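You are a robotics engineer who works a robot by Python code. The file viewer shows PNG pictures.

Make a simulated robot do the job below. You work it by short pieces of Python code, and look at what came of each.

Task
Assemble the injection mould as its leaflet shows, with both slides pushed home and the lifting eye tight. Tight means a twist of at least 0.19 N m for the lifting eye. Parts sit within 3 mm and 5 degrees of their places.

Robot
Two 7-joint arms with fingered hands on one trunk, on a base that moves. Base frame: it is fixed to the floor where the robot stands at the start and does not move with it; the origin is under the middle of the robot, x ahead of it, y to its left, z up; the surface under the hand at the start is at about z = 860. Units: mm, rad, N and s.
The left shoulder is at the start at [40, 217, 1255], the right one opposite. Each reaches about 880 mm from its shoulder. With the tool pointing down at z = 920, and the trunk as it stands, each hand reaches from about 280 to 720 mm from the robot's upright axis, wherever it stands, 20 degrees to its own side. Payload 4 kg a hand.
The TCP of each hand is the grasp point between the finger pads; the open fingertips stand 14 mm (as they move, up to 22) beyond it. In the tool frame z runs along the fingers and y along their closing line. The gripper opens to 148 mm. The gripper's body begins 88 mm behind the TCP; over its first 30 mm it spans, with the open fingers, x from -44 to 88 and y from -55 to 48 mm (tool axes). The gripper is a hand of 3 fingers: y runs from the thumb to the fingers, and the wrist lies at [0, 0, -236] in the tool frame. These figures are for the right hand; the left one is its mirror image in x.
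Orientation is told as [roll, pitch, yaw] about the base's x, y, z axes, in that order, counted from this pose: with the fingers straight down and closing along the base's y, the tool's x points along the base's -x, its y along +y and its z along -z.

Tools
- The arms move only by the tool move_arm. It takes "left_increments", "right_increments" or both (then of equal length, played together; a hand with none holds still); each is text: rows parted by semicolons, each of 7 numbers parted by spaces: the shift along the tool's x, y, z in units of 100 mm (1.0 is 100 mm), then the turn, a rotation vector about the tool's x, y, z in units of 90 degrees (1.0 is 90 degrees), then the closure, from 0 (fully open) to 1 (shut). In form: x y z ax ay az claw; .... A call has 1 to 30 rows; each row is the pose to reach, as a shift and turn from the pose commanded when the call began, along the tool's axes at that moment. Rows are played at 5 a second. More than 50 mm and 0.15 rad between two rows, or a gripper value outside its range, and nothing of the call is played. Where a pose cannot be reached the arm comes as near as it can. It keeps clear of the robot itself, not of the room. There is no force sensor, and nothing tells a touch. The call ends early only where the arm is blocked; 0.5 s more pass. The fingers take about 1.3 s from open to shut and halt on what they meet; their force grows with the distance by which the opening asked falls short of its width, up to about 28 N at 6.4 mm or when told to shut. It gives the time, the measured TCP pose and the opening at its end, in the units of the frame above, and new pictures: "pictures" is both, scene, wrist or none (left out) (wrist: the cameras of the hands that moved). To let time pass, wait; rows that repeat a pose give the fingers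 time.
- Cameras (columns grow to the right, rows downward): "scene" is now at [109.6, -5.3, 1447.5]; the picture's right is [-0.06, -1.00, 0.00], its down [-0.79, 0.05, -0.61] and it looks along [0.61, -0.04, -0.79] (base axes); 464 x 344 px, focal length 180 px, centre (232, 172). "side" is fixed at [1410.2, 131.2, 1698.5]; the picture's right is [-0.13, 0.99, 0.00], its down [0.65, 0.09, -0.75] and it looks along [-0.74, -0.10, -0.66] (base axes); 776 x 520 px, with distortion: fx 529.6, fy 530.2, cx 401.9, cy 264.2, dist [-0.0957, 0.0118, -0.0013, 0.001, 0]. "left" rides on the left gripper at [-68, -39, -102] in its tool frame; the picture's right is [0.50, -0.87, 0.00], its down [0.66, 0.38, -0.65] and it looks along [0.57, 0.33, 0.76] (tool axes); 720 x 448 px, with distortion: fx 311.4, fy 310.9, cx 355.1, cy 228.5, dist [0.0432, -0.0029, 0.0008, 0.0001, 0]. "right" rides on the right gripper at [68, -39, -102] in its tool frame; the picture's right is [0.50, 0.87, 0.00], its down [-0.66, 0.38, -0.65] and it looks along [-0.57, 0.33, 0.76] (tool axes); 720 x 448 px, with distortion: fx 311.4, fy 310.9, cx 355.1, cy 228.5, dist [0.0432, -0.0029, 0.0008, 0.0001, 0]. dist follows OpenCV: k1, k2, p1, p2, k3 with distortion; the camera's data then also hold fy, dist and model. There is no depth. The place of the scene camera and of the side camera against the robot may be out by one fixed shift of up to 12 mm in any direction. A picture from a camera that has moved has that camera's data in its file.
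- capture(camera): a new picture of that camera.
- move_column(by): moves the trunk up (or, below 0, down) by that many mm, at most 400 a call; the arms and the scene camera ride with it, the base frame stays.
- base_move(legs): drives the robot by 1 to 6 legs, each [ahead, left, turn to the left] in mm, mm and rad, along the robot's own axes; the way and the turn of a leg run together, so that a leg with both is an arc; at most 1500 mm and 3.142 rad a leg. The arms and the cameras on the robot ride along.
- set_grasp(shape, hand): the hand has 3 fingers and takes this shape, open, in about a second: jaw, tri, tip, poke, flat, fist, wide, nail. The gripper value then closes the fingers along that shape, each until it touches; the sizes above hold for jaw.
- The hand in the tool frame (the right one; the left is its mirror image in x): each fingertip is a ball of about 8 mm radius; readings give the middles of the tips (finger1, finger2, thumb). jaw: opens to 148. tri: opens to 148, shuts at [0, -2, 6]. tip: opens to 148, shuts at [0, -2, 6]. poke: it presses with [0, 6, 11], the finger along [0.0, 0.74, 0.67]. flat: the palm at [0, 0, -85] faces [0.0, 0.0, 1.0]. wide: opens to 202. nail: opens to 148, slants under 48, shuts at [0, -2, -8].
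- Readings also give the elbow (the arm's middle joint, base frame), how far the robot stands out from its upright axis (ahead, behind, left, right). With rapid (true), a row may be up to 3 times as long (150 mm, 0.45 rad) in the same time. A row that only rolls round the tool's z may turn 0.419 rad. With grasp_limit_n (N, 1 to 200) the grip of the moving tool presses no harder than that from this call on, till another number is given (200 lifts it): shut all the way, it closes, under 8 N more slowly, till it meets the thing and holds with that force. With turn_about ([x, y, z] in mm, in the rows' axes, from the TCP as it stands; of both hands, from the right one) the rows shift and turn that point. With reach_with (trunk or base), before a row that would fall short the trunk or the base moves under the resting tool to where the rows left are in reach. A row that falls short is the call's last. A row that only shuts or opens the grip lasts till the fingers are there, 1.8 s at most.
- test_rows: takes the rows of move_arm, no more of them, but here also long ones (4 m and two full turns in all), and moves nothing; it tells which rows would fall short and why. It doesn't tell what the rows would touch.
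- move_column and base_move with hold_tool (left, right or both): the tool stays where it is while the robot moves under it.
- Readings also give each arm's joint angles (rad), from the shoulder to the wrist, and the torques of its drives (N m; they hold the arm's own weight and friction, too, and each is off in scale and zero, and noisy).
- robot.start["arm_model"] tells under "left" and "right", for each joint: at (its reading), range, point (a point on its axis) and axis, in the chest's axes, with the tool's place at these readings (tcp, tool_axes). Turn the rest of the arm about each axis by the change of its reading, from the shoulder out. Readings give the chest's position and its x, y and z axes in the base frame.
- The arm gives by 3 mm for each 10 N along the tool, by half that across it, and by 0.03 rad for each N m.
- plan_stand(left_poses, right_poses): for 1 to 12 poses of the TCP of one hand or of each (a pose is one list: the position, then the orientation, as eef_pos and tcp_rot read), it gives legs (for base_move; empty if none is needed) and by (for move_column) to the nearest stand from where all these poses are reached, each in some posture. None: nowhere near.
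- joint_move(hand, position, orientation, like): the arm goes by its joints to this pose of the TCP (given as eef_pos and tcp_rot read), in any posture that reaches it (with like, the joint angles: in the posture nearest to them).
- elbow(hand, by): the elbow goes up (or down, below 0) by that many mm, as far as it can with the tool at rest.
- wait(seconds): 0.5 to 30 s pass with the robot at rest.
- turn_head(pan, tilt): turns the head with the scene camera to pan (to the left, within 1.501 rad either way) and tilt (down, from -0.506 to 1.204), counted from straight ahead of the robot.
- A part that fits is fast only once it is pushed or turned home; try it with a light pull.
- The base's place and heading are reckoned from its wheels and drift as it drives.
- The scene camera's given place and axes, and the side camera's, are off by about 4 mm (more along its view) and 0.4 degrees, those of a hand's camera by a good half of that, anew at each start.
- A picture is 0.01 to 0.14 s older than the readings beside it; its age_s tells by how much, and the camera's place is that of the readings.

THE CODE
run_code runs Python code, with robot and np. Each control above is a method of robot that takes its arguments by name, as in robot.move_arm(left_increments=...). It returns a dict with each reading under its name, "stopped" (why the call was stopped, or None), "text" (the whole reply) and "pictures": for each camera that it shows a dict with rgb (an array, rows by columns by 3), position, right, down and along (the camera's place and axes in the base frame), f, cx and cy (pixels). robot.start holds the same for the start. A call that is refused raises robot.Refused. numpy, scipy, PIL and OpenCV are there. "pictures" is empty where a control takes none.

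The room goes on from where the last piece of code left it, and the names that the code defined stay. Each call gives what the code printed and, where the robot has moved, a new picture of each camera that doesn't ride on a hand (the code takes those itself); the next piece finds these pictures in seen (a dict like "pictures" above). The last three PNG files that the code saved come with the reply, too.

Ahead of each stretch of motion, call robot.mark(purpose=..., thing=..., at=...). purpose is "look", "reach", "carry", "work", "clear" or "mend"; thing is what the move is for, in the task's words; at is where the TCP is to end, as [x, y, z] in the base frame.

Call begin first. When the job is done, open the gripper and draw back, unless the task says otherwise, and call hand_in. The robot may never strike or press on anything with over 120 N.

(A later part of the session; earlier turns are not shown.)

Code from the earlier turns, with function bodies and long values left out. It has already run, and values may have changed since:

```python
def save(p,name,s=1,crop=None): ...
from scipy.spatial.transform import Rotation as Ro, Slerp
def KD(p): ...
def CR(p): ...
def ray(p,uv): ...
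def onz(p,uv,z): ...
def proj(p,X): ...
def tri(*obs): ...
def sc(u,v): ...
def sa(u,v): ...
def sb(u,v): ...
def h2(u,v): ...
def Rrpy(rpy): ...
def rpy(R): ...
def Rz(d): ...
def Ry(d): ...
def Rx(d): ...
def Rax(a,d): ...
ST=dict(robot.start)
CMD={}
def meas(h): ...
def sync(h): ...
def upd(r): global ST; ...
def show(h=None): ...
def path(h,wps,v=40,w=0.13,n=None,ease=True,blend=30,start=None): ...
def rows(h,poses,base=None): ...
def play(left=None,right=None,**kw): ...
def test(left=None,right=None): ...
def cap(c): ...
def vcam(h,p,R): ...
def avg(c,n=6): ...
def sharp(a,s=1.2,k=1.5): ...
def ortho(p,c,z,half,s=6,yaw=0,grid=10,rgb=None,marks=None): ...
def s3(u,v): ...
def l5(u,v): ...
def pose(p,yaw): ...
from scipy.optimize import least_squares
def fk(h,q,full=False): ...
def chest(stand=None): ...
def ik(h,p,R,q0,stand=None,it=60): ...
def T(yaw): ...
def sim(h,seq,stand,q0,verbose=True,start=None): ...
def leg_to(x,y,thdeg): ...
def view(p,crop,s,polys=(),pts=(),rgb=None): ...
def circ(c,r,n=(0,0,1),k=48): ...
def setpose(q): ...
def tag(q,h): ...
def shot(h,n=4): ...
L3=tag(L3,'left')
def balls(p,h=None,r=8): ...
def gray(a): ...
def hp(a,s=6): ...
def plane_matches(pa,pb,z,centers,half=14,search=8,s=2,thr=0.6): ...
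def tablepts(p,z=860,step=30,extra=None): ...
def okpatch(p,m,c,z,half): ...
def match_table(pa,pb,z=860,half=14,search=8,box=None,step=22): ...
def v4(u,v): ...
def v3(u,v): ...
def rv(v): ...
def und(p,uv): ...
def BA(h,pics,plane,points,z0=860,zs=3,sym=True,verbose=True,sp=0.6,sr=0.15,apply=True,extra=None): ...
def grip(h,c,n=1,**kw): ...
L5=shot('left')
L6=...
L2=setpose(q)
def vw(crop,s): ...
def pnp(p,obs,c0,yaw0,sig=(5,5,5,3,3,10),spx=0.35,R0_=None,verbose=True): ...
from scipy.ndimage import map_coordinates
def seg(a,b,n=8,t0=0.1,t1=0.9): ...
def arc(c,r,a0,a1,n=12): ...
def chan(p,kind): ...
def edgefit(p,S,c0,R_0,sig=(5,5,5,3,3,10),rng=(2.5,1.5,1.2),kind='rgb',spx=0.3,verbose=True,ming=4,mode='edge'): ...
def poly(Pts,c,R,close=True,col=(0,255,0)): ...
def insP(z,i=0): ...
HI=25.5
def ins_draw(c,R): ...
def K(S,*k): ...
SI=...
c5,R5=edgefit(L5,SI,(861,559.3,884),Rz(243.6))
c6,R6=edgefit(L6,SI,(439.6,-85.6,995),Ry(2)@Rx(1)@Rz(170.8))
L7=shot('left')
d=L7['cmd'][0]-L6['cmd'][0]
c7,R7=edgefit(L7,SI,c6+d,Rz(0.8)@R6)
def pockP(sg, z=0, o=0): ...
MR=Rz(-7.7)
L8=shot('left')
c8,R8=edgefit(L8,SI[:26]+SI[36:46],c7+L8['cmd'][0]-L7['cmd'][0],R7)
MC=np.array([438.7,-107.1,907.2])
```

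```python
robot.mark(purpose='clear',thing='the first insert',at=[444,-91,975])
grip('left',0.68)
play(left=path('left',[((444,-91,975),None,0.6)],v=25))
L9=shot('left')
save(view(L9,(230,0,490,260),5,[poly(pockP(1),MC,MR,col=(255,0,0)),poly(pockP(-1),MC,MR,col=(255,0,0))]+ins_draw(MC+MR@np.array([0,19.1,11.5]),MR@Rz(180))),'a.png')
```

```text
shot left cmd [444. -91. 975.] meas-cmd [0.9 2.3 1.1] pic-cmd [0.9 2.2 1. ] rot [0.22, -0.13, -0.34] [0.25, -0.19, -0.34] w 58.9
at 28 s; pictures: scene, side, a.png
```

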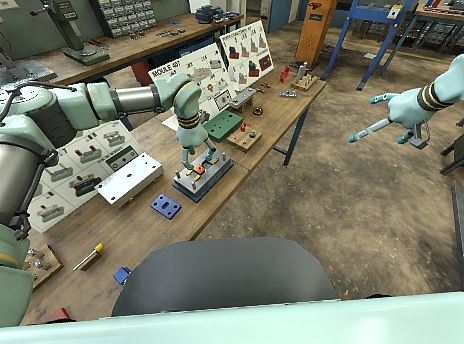

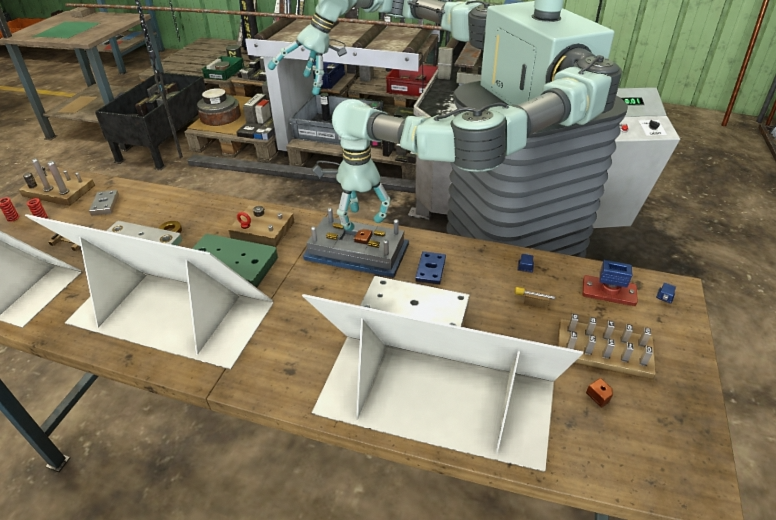

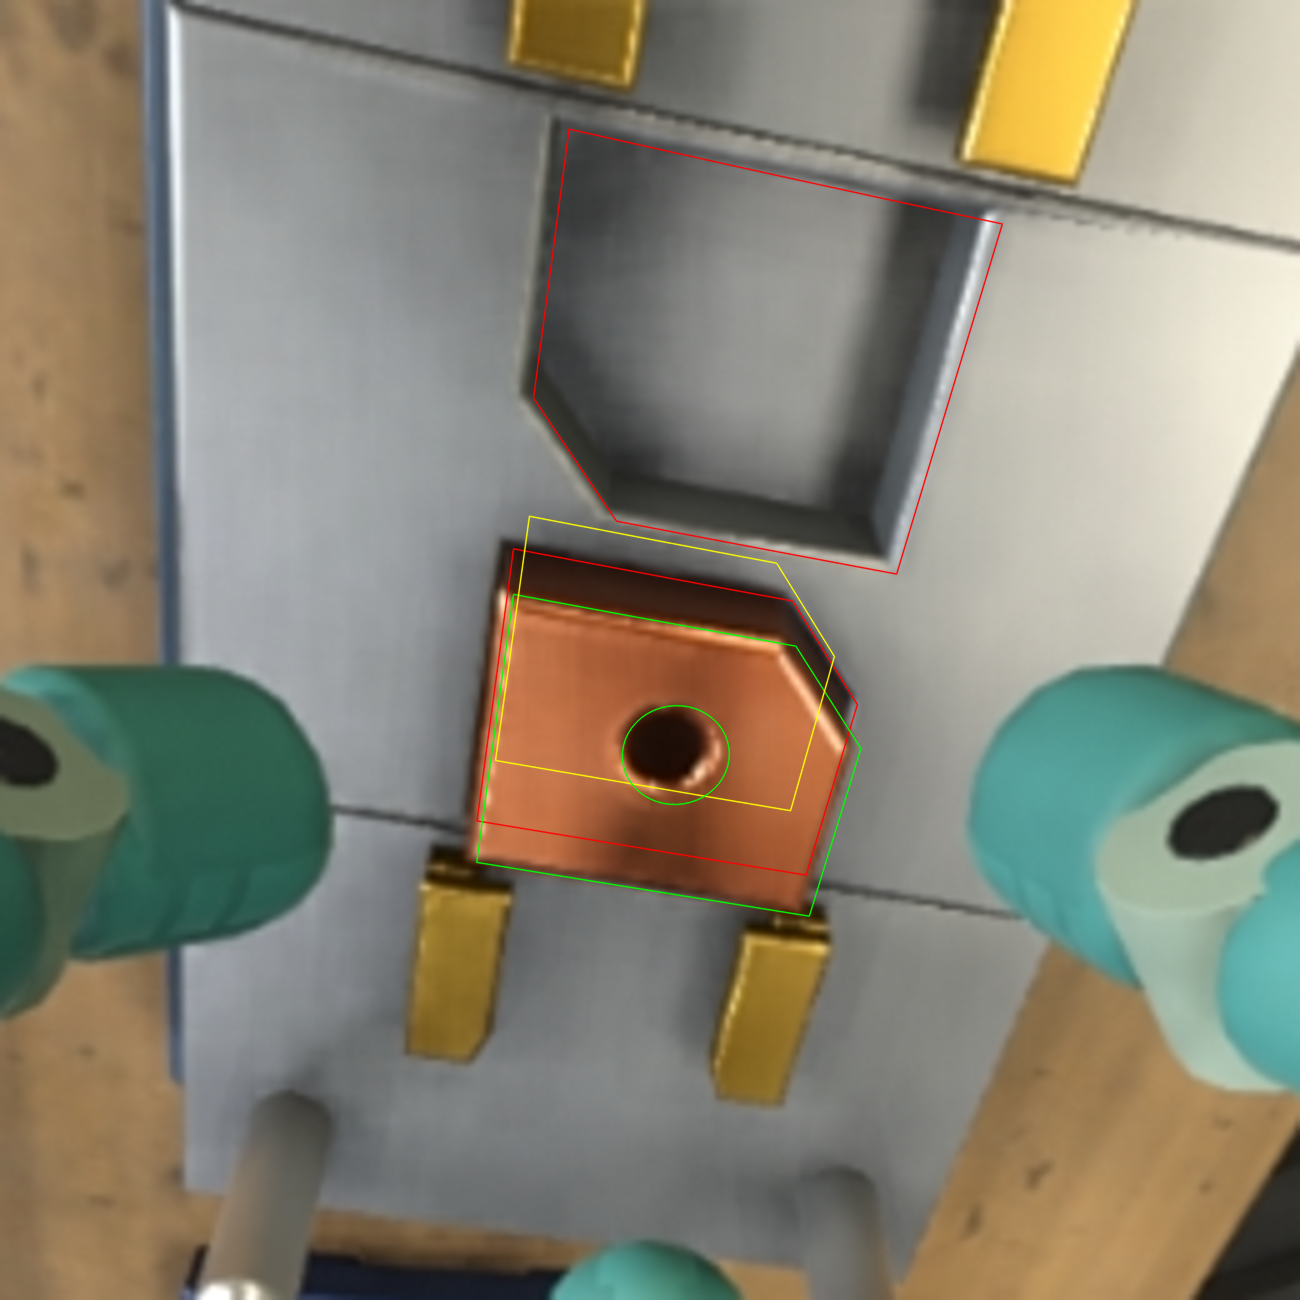

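```python
def seam(y,x0,x1,n): return K(seg((x0,y,-0.3),(x1,y,-0.3),n,0,1),'g','valley')
def edgeX(x,y0,y1,n): return K(seg((x,y0,-0.7),(x,y1,-0.7),n,0,1),'blue')
SM9=seam(-37.7,-50,50,16)+seam(37.7,-50,-32,4)+seam(37.7,28,36,3)+edgeX(-55,-35,15,8)+edgeX(-55,60,100,6)+K(seg((54.6,-35,-.4),(54.6,15,-.4),8,0,1),'g','ridge')+K(seg((-30,105,-.7),(25,105,-.7),8,0,1),'blue')
m9=edgefit(L9,SM9,MC+[1,-0.5,0],MR,sig=(5,5,5,.3,.3,3),rng=(4,2,1.2));print(np.round(edgefit.e,1))
def inframe(p,m):
    q=dict(p);c,R=m;q['position']=R.T@(p['position']-c);q['right'],q['down'],q['along']=(R.T@CR(p)).T;return q
SM7=seam(-37.7,-50,50,16)+seam(37.7,-50,-35,4)+edgeX(-55,-35,-5,8)+K(seg((54.6,-35,-.4),(54.6,10,-.4),8,0,1),'g','ridge')
m7=edgefit(L7,SM7,MC,MR,sig=(5,5,5,.3,.3,3),rng=(4,2,1.2));print(np.round(edgefit.e,1))
m8=edgefit(L8,SM7,MC+[1,-1,0],MR,sig=(5,5,5,.3,.3,3),rng=(4,2,1.2));print(np.round(edgefit.e,1))
q9=inframe(L9,m9);q8=inframe(L8,m8);q7=inframe(L7,m7)
save(ortho(q9,(0,25),0,(60,85),9,0,grid=5),'a.png')
save(ortho(q9,(0,40),10,(35,45),16,0,grid=5),'b.png')
save(np.vstack([view(L9,(300,155,410,230),12),view(L8,(290,210,420,285),12)[:,:1320]]),'c.png')
```

```text
fit c [439.7, -108.0, 907.53] rpy [0.28, -0.15, -7.33] sd [0.06, 0.04, 0.12, 0.09, 0.17, 0.05] n 49 / 53 rms 0.22
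[ 0.  -0.1 -0.  -0.   0.4  0.  -0.2 -0.3 -0.2 -0.1  0.   0.1 -0.  -0.   0.1  0.2  0.1  0.2 -0.1 -0.1 -0.  -0.1  0.1  0.  -0.1  0.  -0.  -0.   0.   nan  nan
  0.3  0.1 -0.1 -0.2 -0.6 -0.5 -0.1 -0.1 -0.  -0.2  0.1  0.2  0.9  0.3 -0.1  0.4  nan  nan  0.   0.2  0.   0.1]
fit c [438.5, -107.27, 907.29] rpy [0.06, -0.02, -7.65] sd [0.09, 0.03, 0.14, 0.15, 0.28, 0.06] n 34 / 36 rms 0.20
[ 0.1  0.  -0.  -0.1  0.2  0.1 -0.4 -0.3 -0.3 -0.1  0.1  0.4 -0.  -0.  -0.   0.2  nan  nan  0.1 -0.  -0.  -0.1 -0.   0.2  0.7 -0.  -0.2 -0.3  0.1 -0.  -0.
 -0.   0.   0.  -0.1  0. ]
fit c [439.45, -108.15, 907.05] rpy [0.02, -0.13, -7.37] sd [0.1, 0.03, 0.12, 0.12, 0.26, 0.06] n 36 / 36 rms 0.19
[ 0.2 -0.  -0.1 -0.1  0.6  0.1 -0.3 -0.3 -0.2 -0.1 -0.1  0.4 -0.1  0.1  0.   0.3  0.2 -0.3 -0.   0.1  0.1  0.  -0.   0.1 -0.3 -0.   0.2 -0.2  0.1  0.1  0.2
 -0.  -0.1  0.  -0.1 -0.2]
at 28 s; pictures: a.png, b.png, c.png
```

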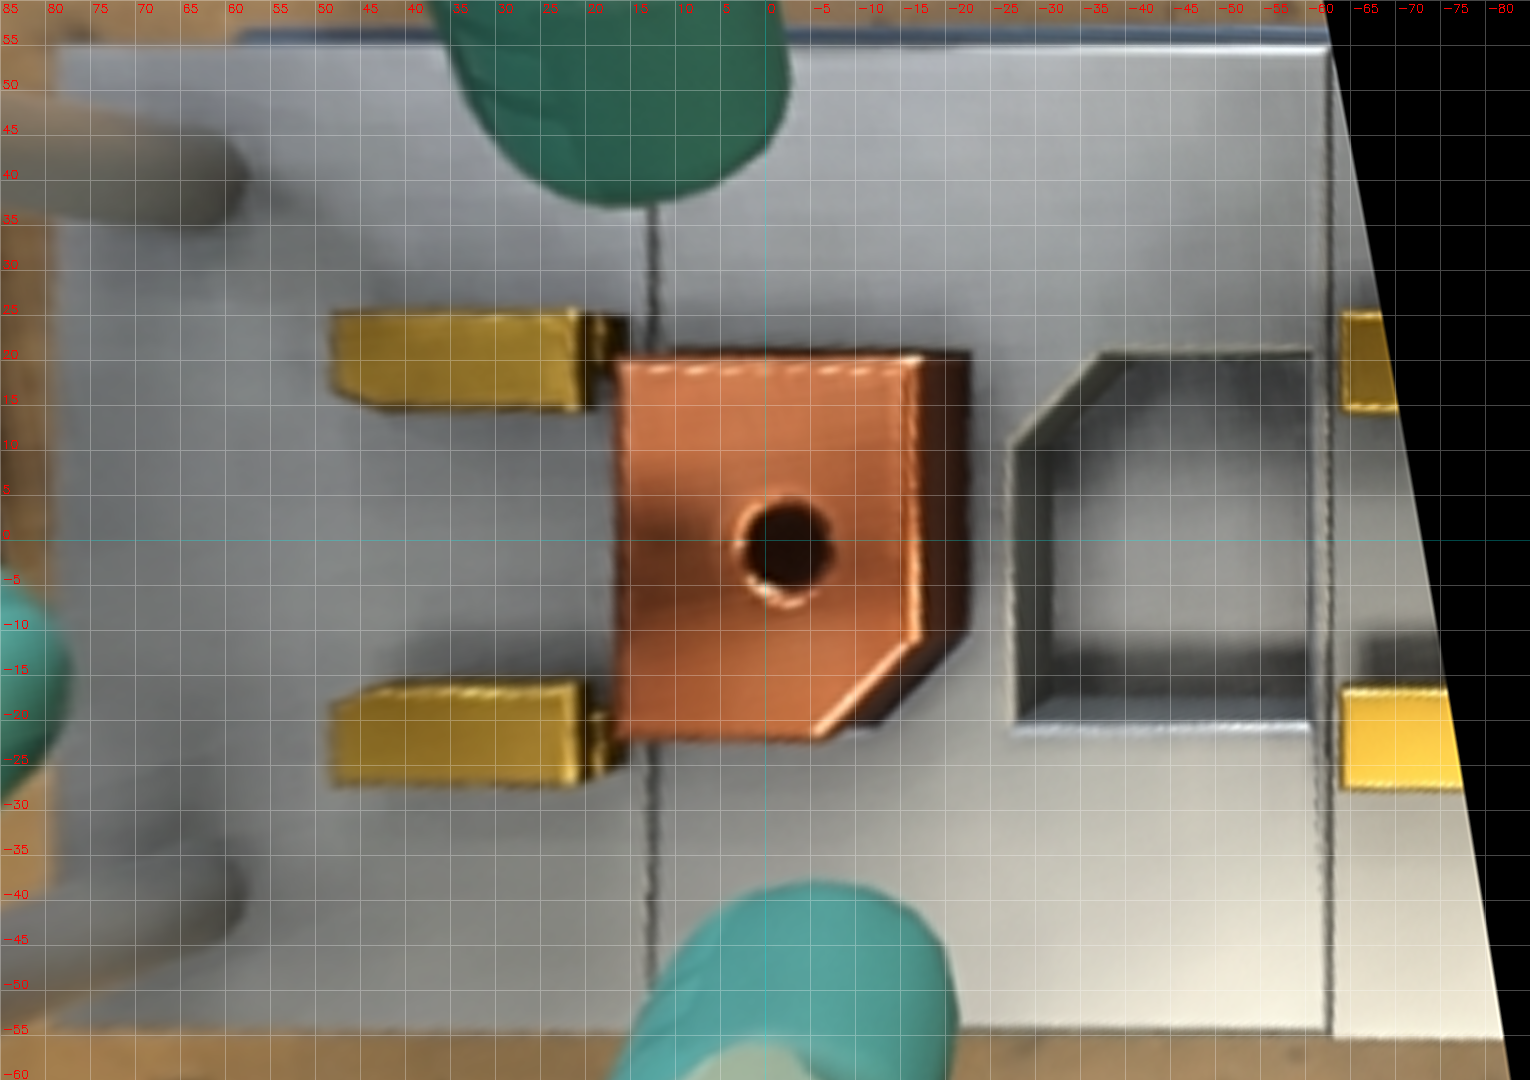

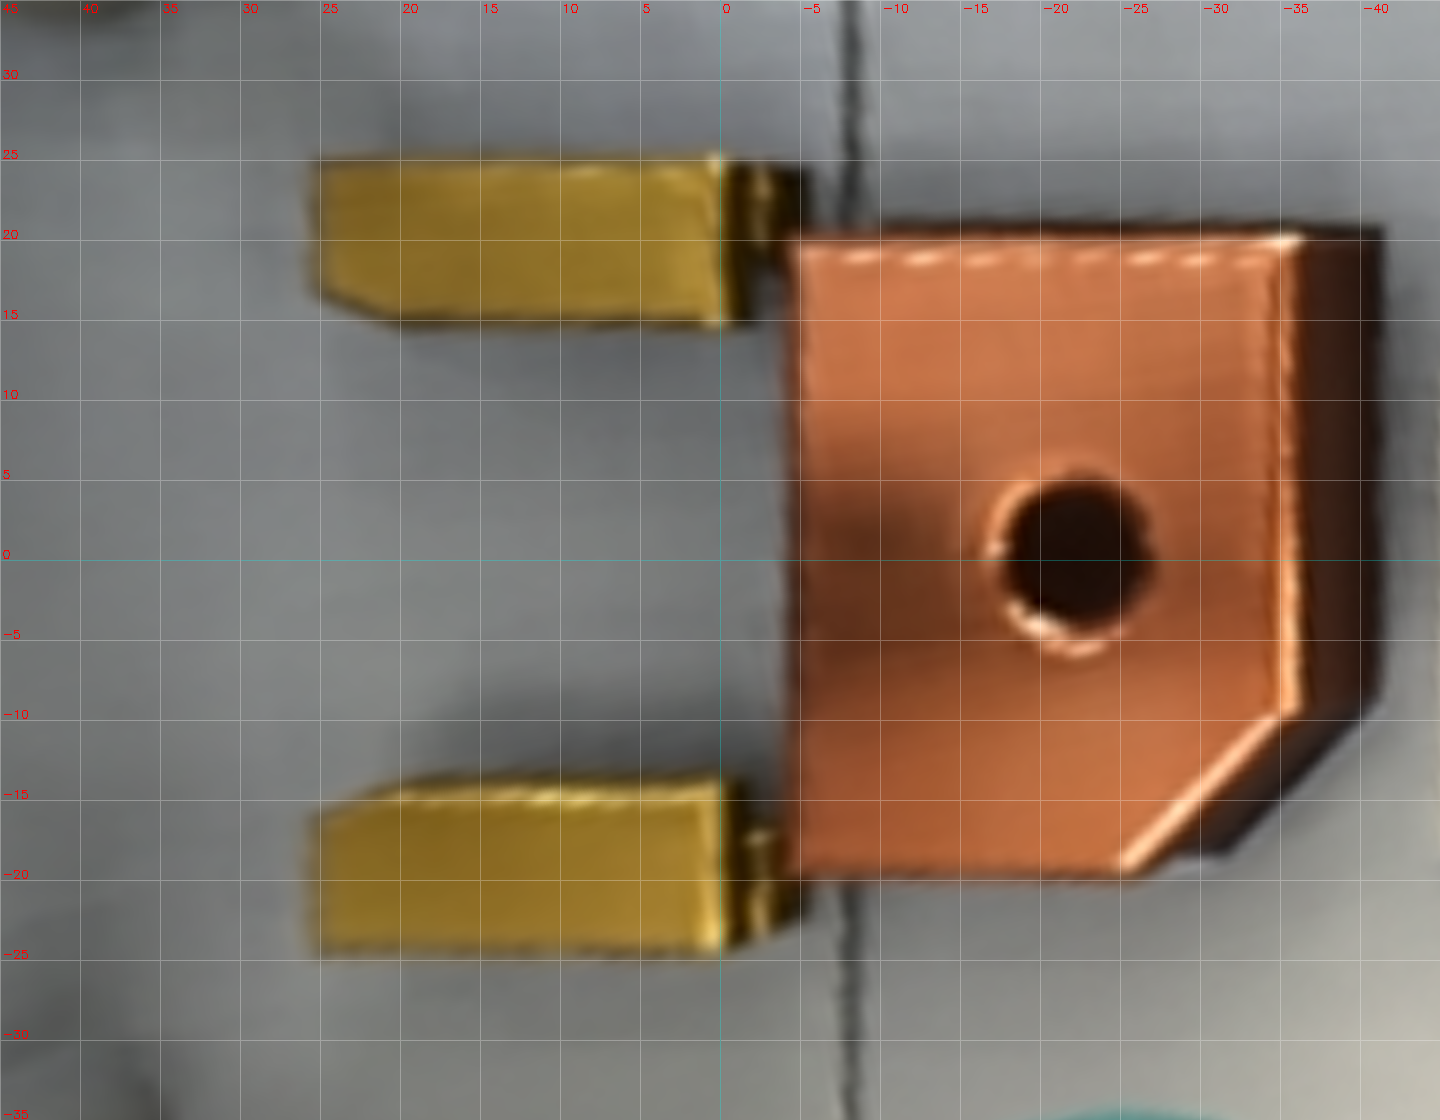

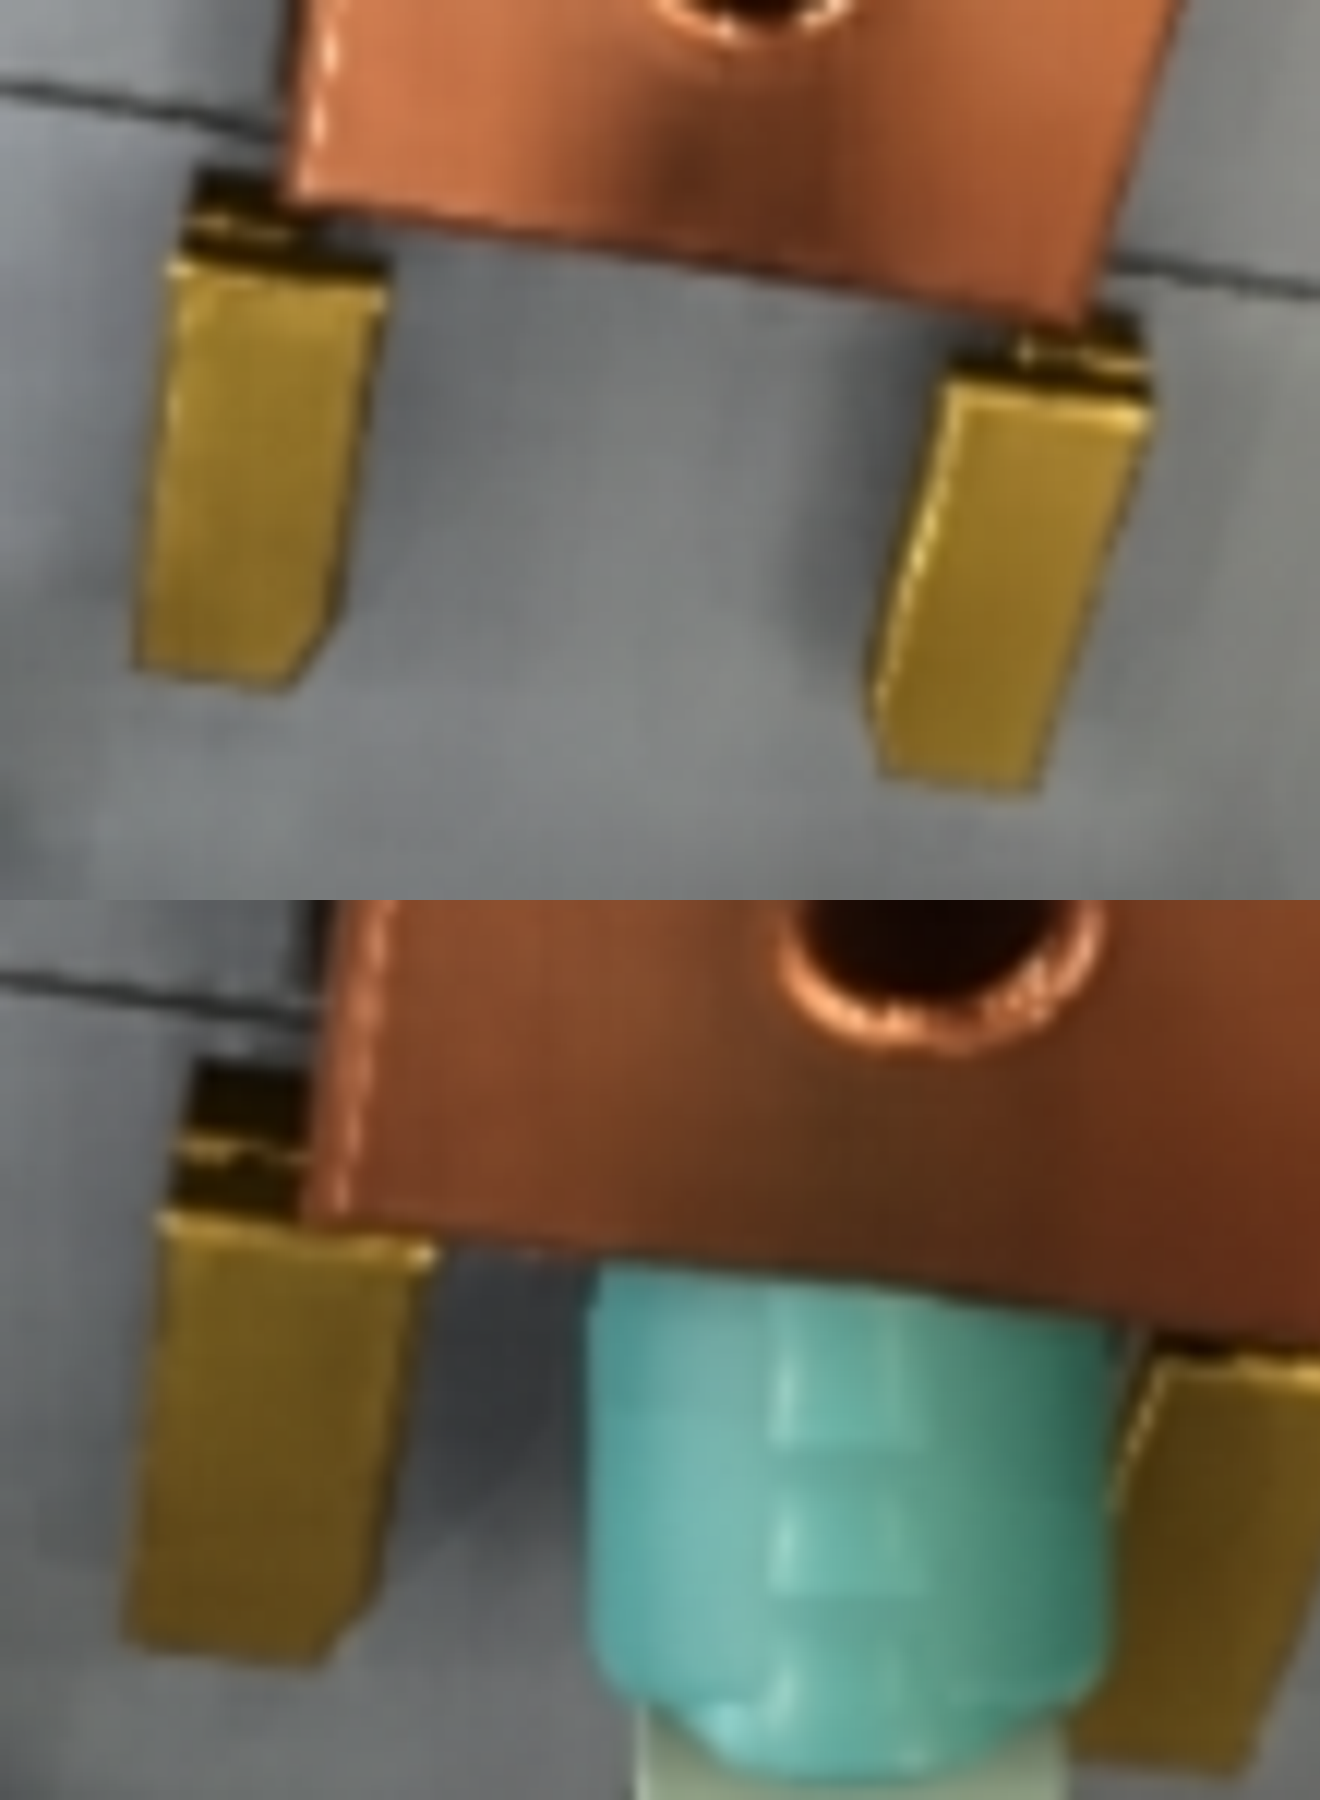

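```python
print(tri((L2,h2(420,584)),(L3,h2(1072,305))),onz(L2,h2(420,584),884.5),onz(L3,h2(1303,326),860),onz(L2,h2(430,518),860))
pp=path('left',[((470,-40,1010),T(-50),0.55),((680,400,1020),T(20)),((795,423,955),T(38))],v=45,blend=80)
t=test(left=pp)
if 'every row' in t['text']:
    robot.mark(purpose='reach',thing='the second insert',at=[795,423,886])
    play(left=pp); L10=shot('left');show('left')
    save(L10,'a.png',2);save(ortho(L10,(788,432),884.5,(35,35),14,38,grid=5),'b.png')
```

```text
(array([799.8, 434.6, 869.6]), [5.6, 5.6]) [786.2 420.2 884.5] [764.6 345.9 860. ] [768.1 350.9 860. ]
every row is in reach
left fingertips at the last pose, as now bent (base frame): [[810.0, 460.0, 950.0], [758.0, 420.0, 950.0], [819.0, 395.0, 950.0]]
shot left cmd [795. 423. 955.] meas-cmd [3.  2.9 2.2] pic-cmd [3.6 3.1 1.5] rot [-0.09, -0.07, 0.33] [-0.05, 0.06, 0.22] w 66.5
left pos [798.  425.9 957.2] rpy [-0.11, 0.0, 38.33] w 66.5 cmd-meas [-3.  -2.9 -2.2] q [1.59, 1.68, -1.78, 1.49, -2.05, 1.65, -0.59] elb [586.1, 605.8, 1245.8]
t 31.8 stopped None base [78.2, 317.7, -1.003] chest [82.6, 315.2, 1252.2]
at 32 s; pictures: scene, side, a.png, b.png
```

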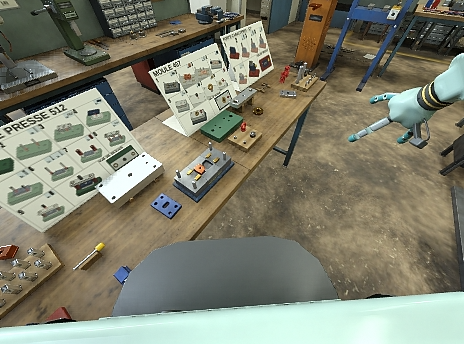

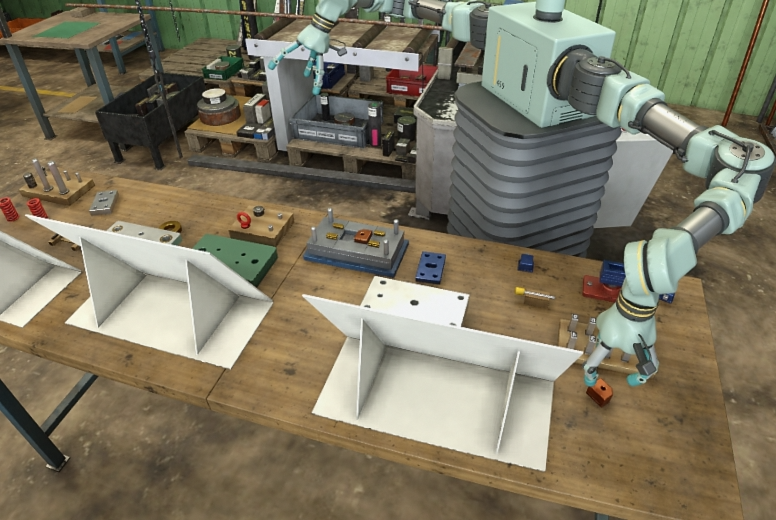

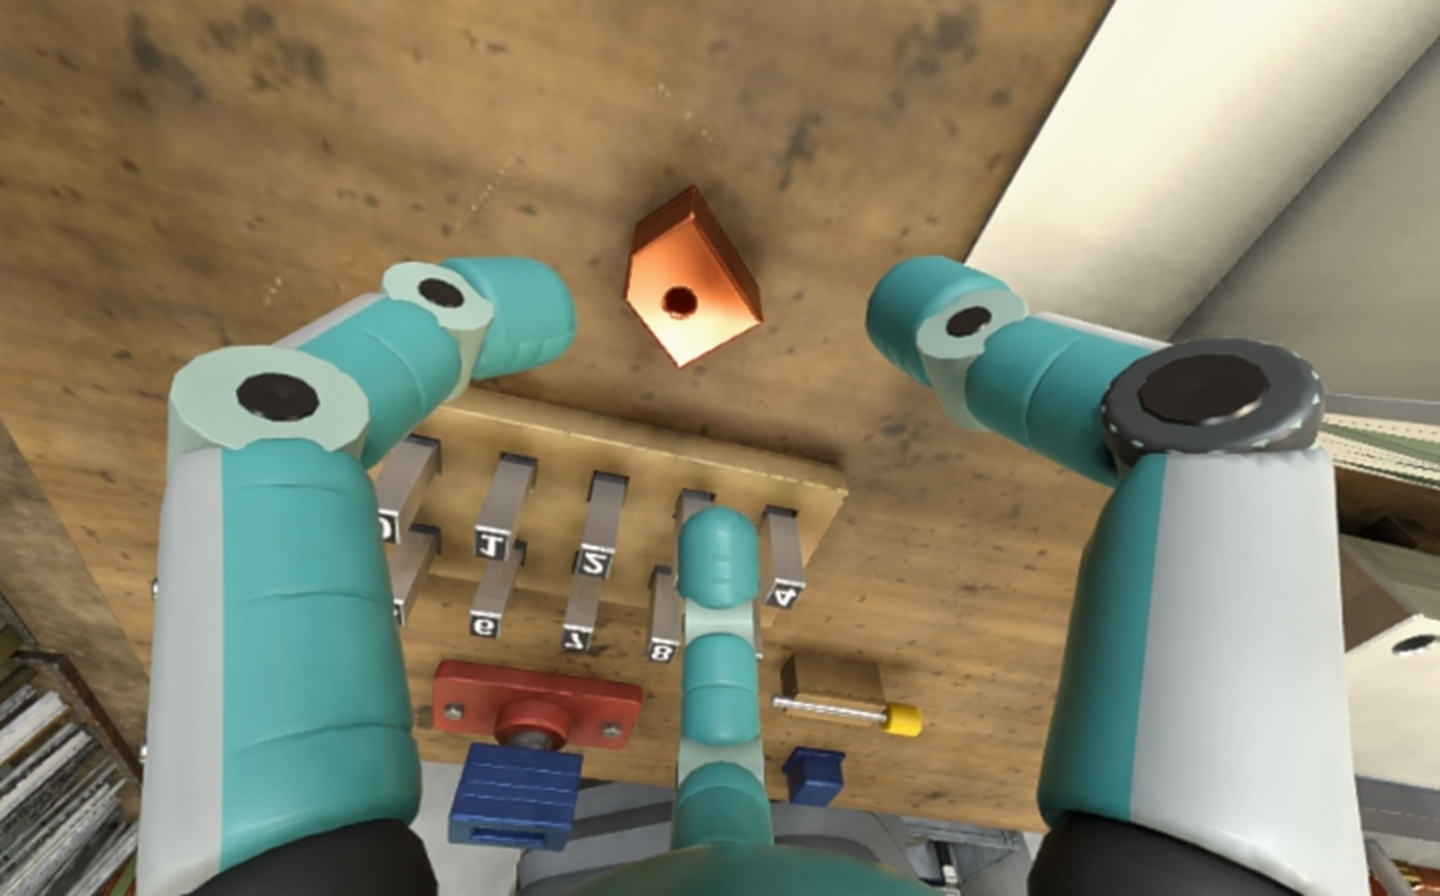

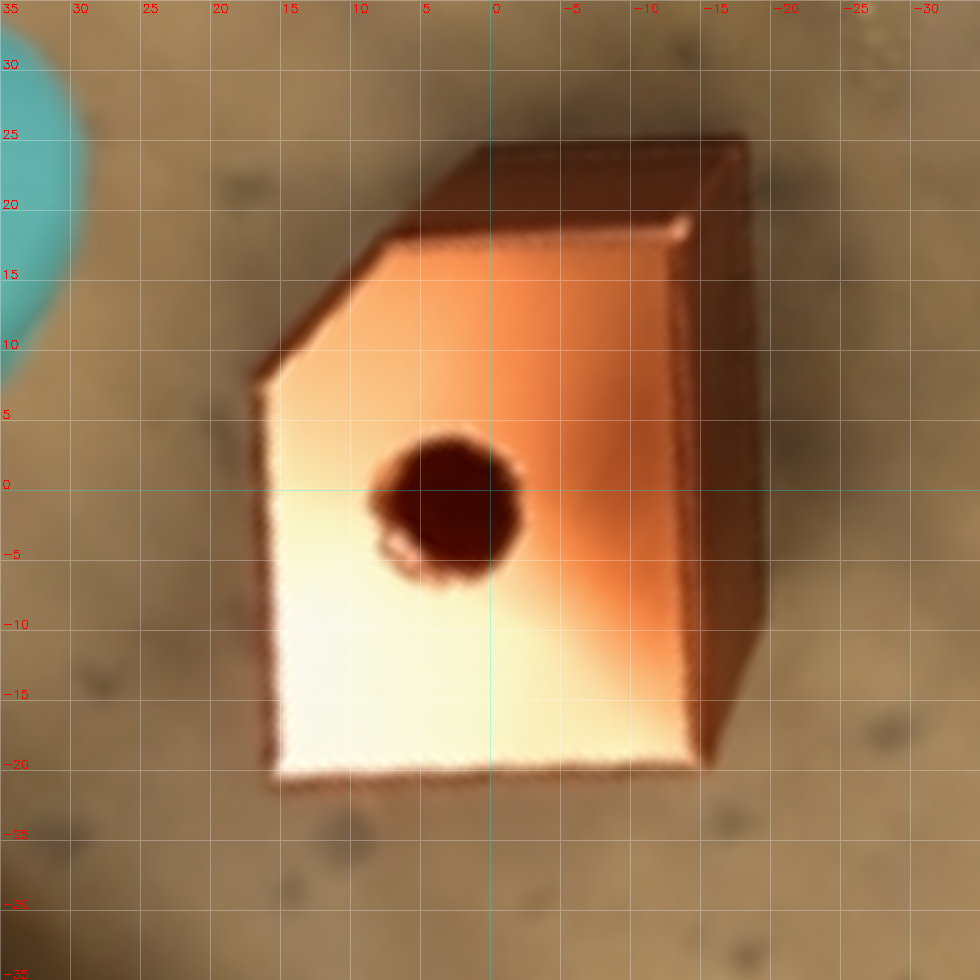

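```python
print('rack',onz(L10,h2(848,490),876),onz(L10,h2(560,428),876),'punch',tri((L10,h2(596,562)),(L3,h2(1040,594))),onz(L10,h2(784,597),925),onz(L10,h2(780,512),876))
```

```text
rack [708.4 358.2 876. ] [724.7 471.9 876. ] punch (array([693.5, 453.2, 911.4]), [0.1, 0.1]) [700.1 386.9 925. ] [692.3 382.5 876. ]
at 32 s; pictures: none, as the robot has not moved
```

```python
play(left=path('left',[((795.2,422.6,885.5),T(39.8),0.57)],v=22))
L11=shot('left');print(ST['left_fingertips'])
save(ortho(L11,(786,432),884.5,(45,45),12,39.9,grid=5),'a.png')
save(view(L11,(200,110,520,330),4.5,balls(L11)),'b.png')
```

```text
shot left cmd [795.2 422.6 885.5] meas-cmd [-0.3  0.7  0.8] pic-cmd [1.1 0.2 0.4] rot [0.17, 0.07, -0.38] [0.02, 0.07, -0.26] w 63.8
[[-34.3, 20.8, 5.7], [33.9, 20.1, 5.7], [-0.7, -40.4, 6.2]]
at 34 s; pictures: scene, side, a.png, b.png
```

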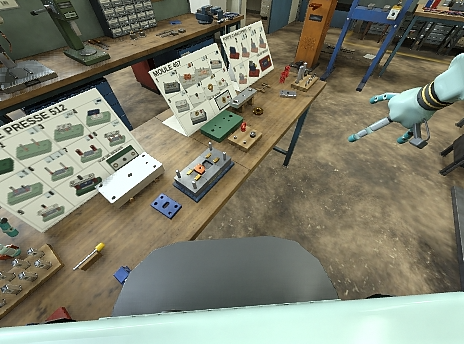

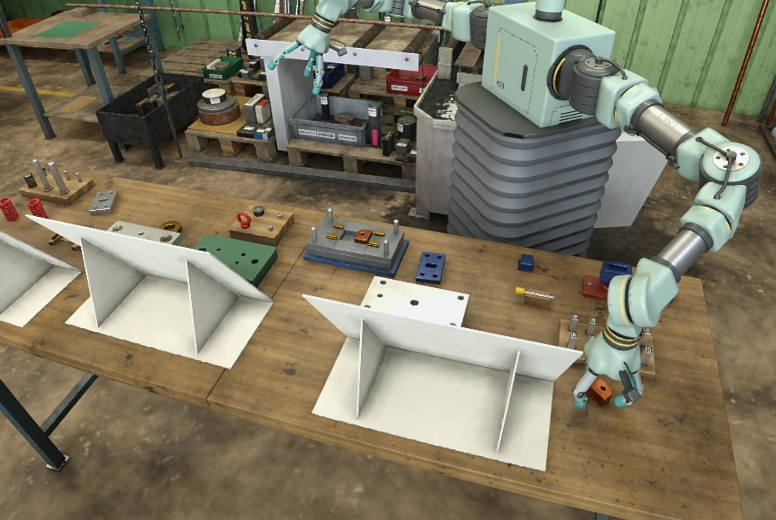

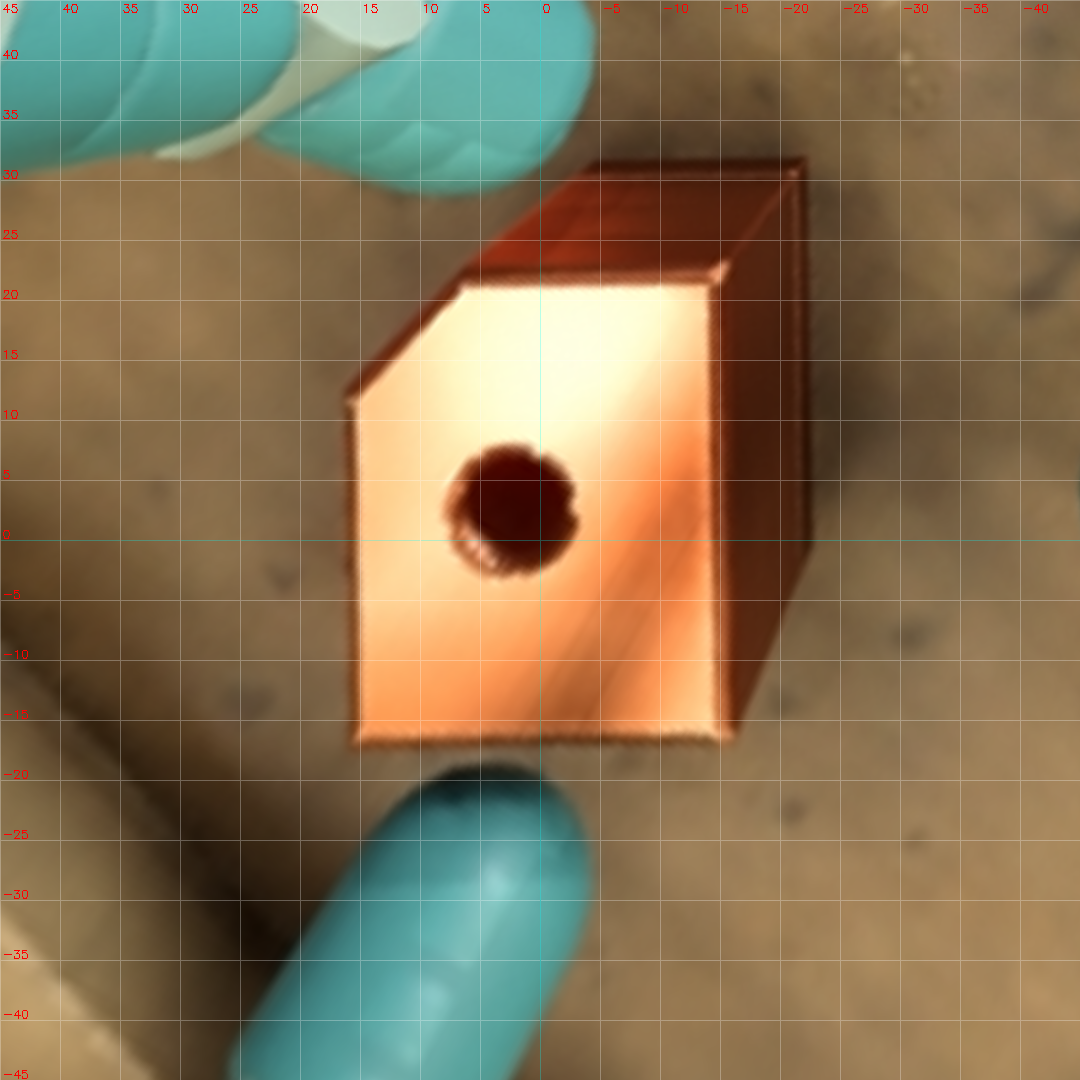

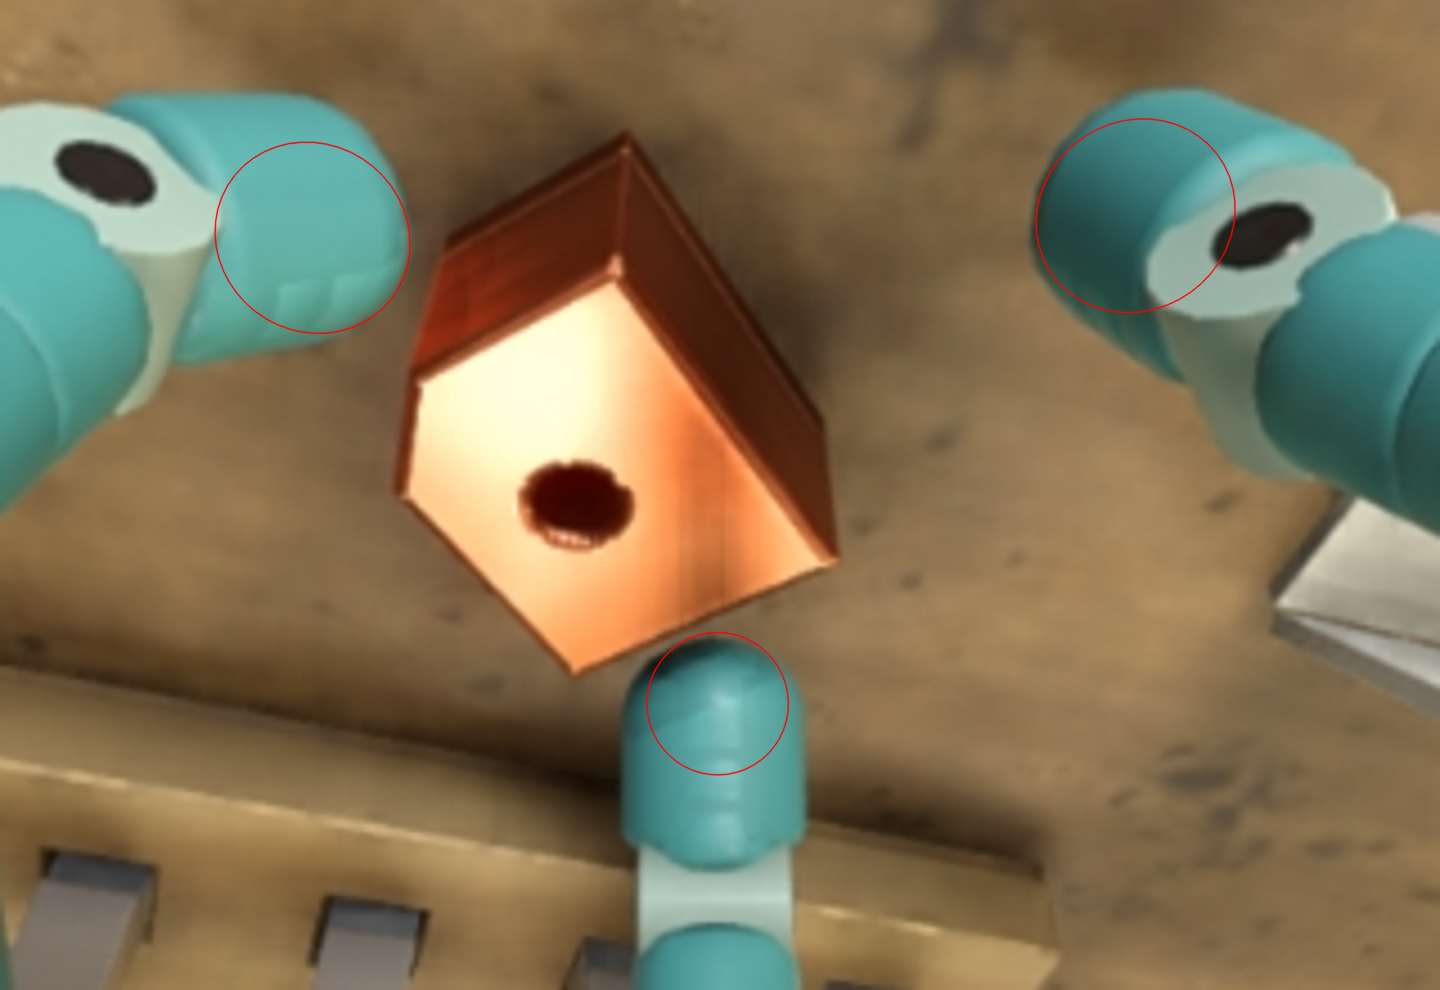

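```python
p=CMD['left'][0]+Rz(40.3)@np.array([1.6,0,0])
play(left=[(p,T(40.2),0.63),(p,T(40.2),1.0)],grasp_limit_n=20)
L12=shot('left');print(ST['left_fingertips'])
save(view(L12,(200,110,520,330),4.5,balls(L12)),'b.png')
save(ortho(L12,(788,433.7),884.5,(45,45),12,40.3,grid=5),'a.png')
```

```text
shot left cmd [796.4 423.6 885.5] meas-cmd [0.9 0.6 0.4] pic-cmd [0.9 1.2 0.1] rot [0.12, 0.03, -0.04] [0.15, 0.03, -0.22] w 24.6
[[-26.1, 12.7, 4.8], [23.6, 12.3, 5.6], [0.4, -5.1, 2.9]]
at 37 s; pictures: scene, side, b.png, a.png
```

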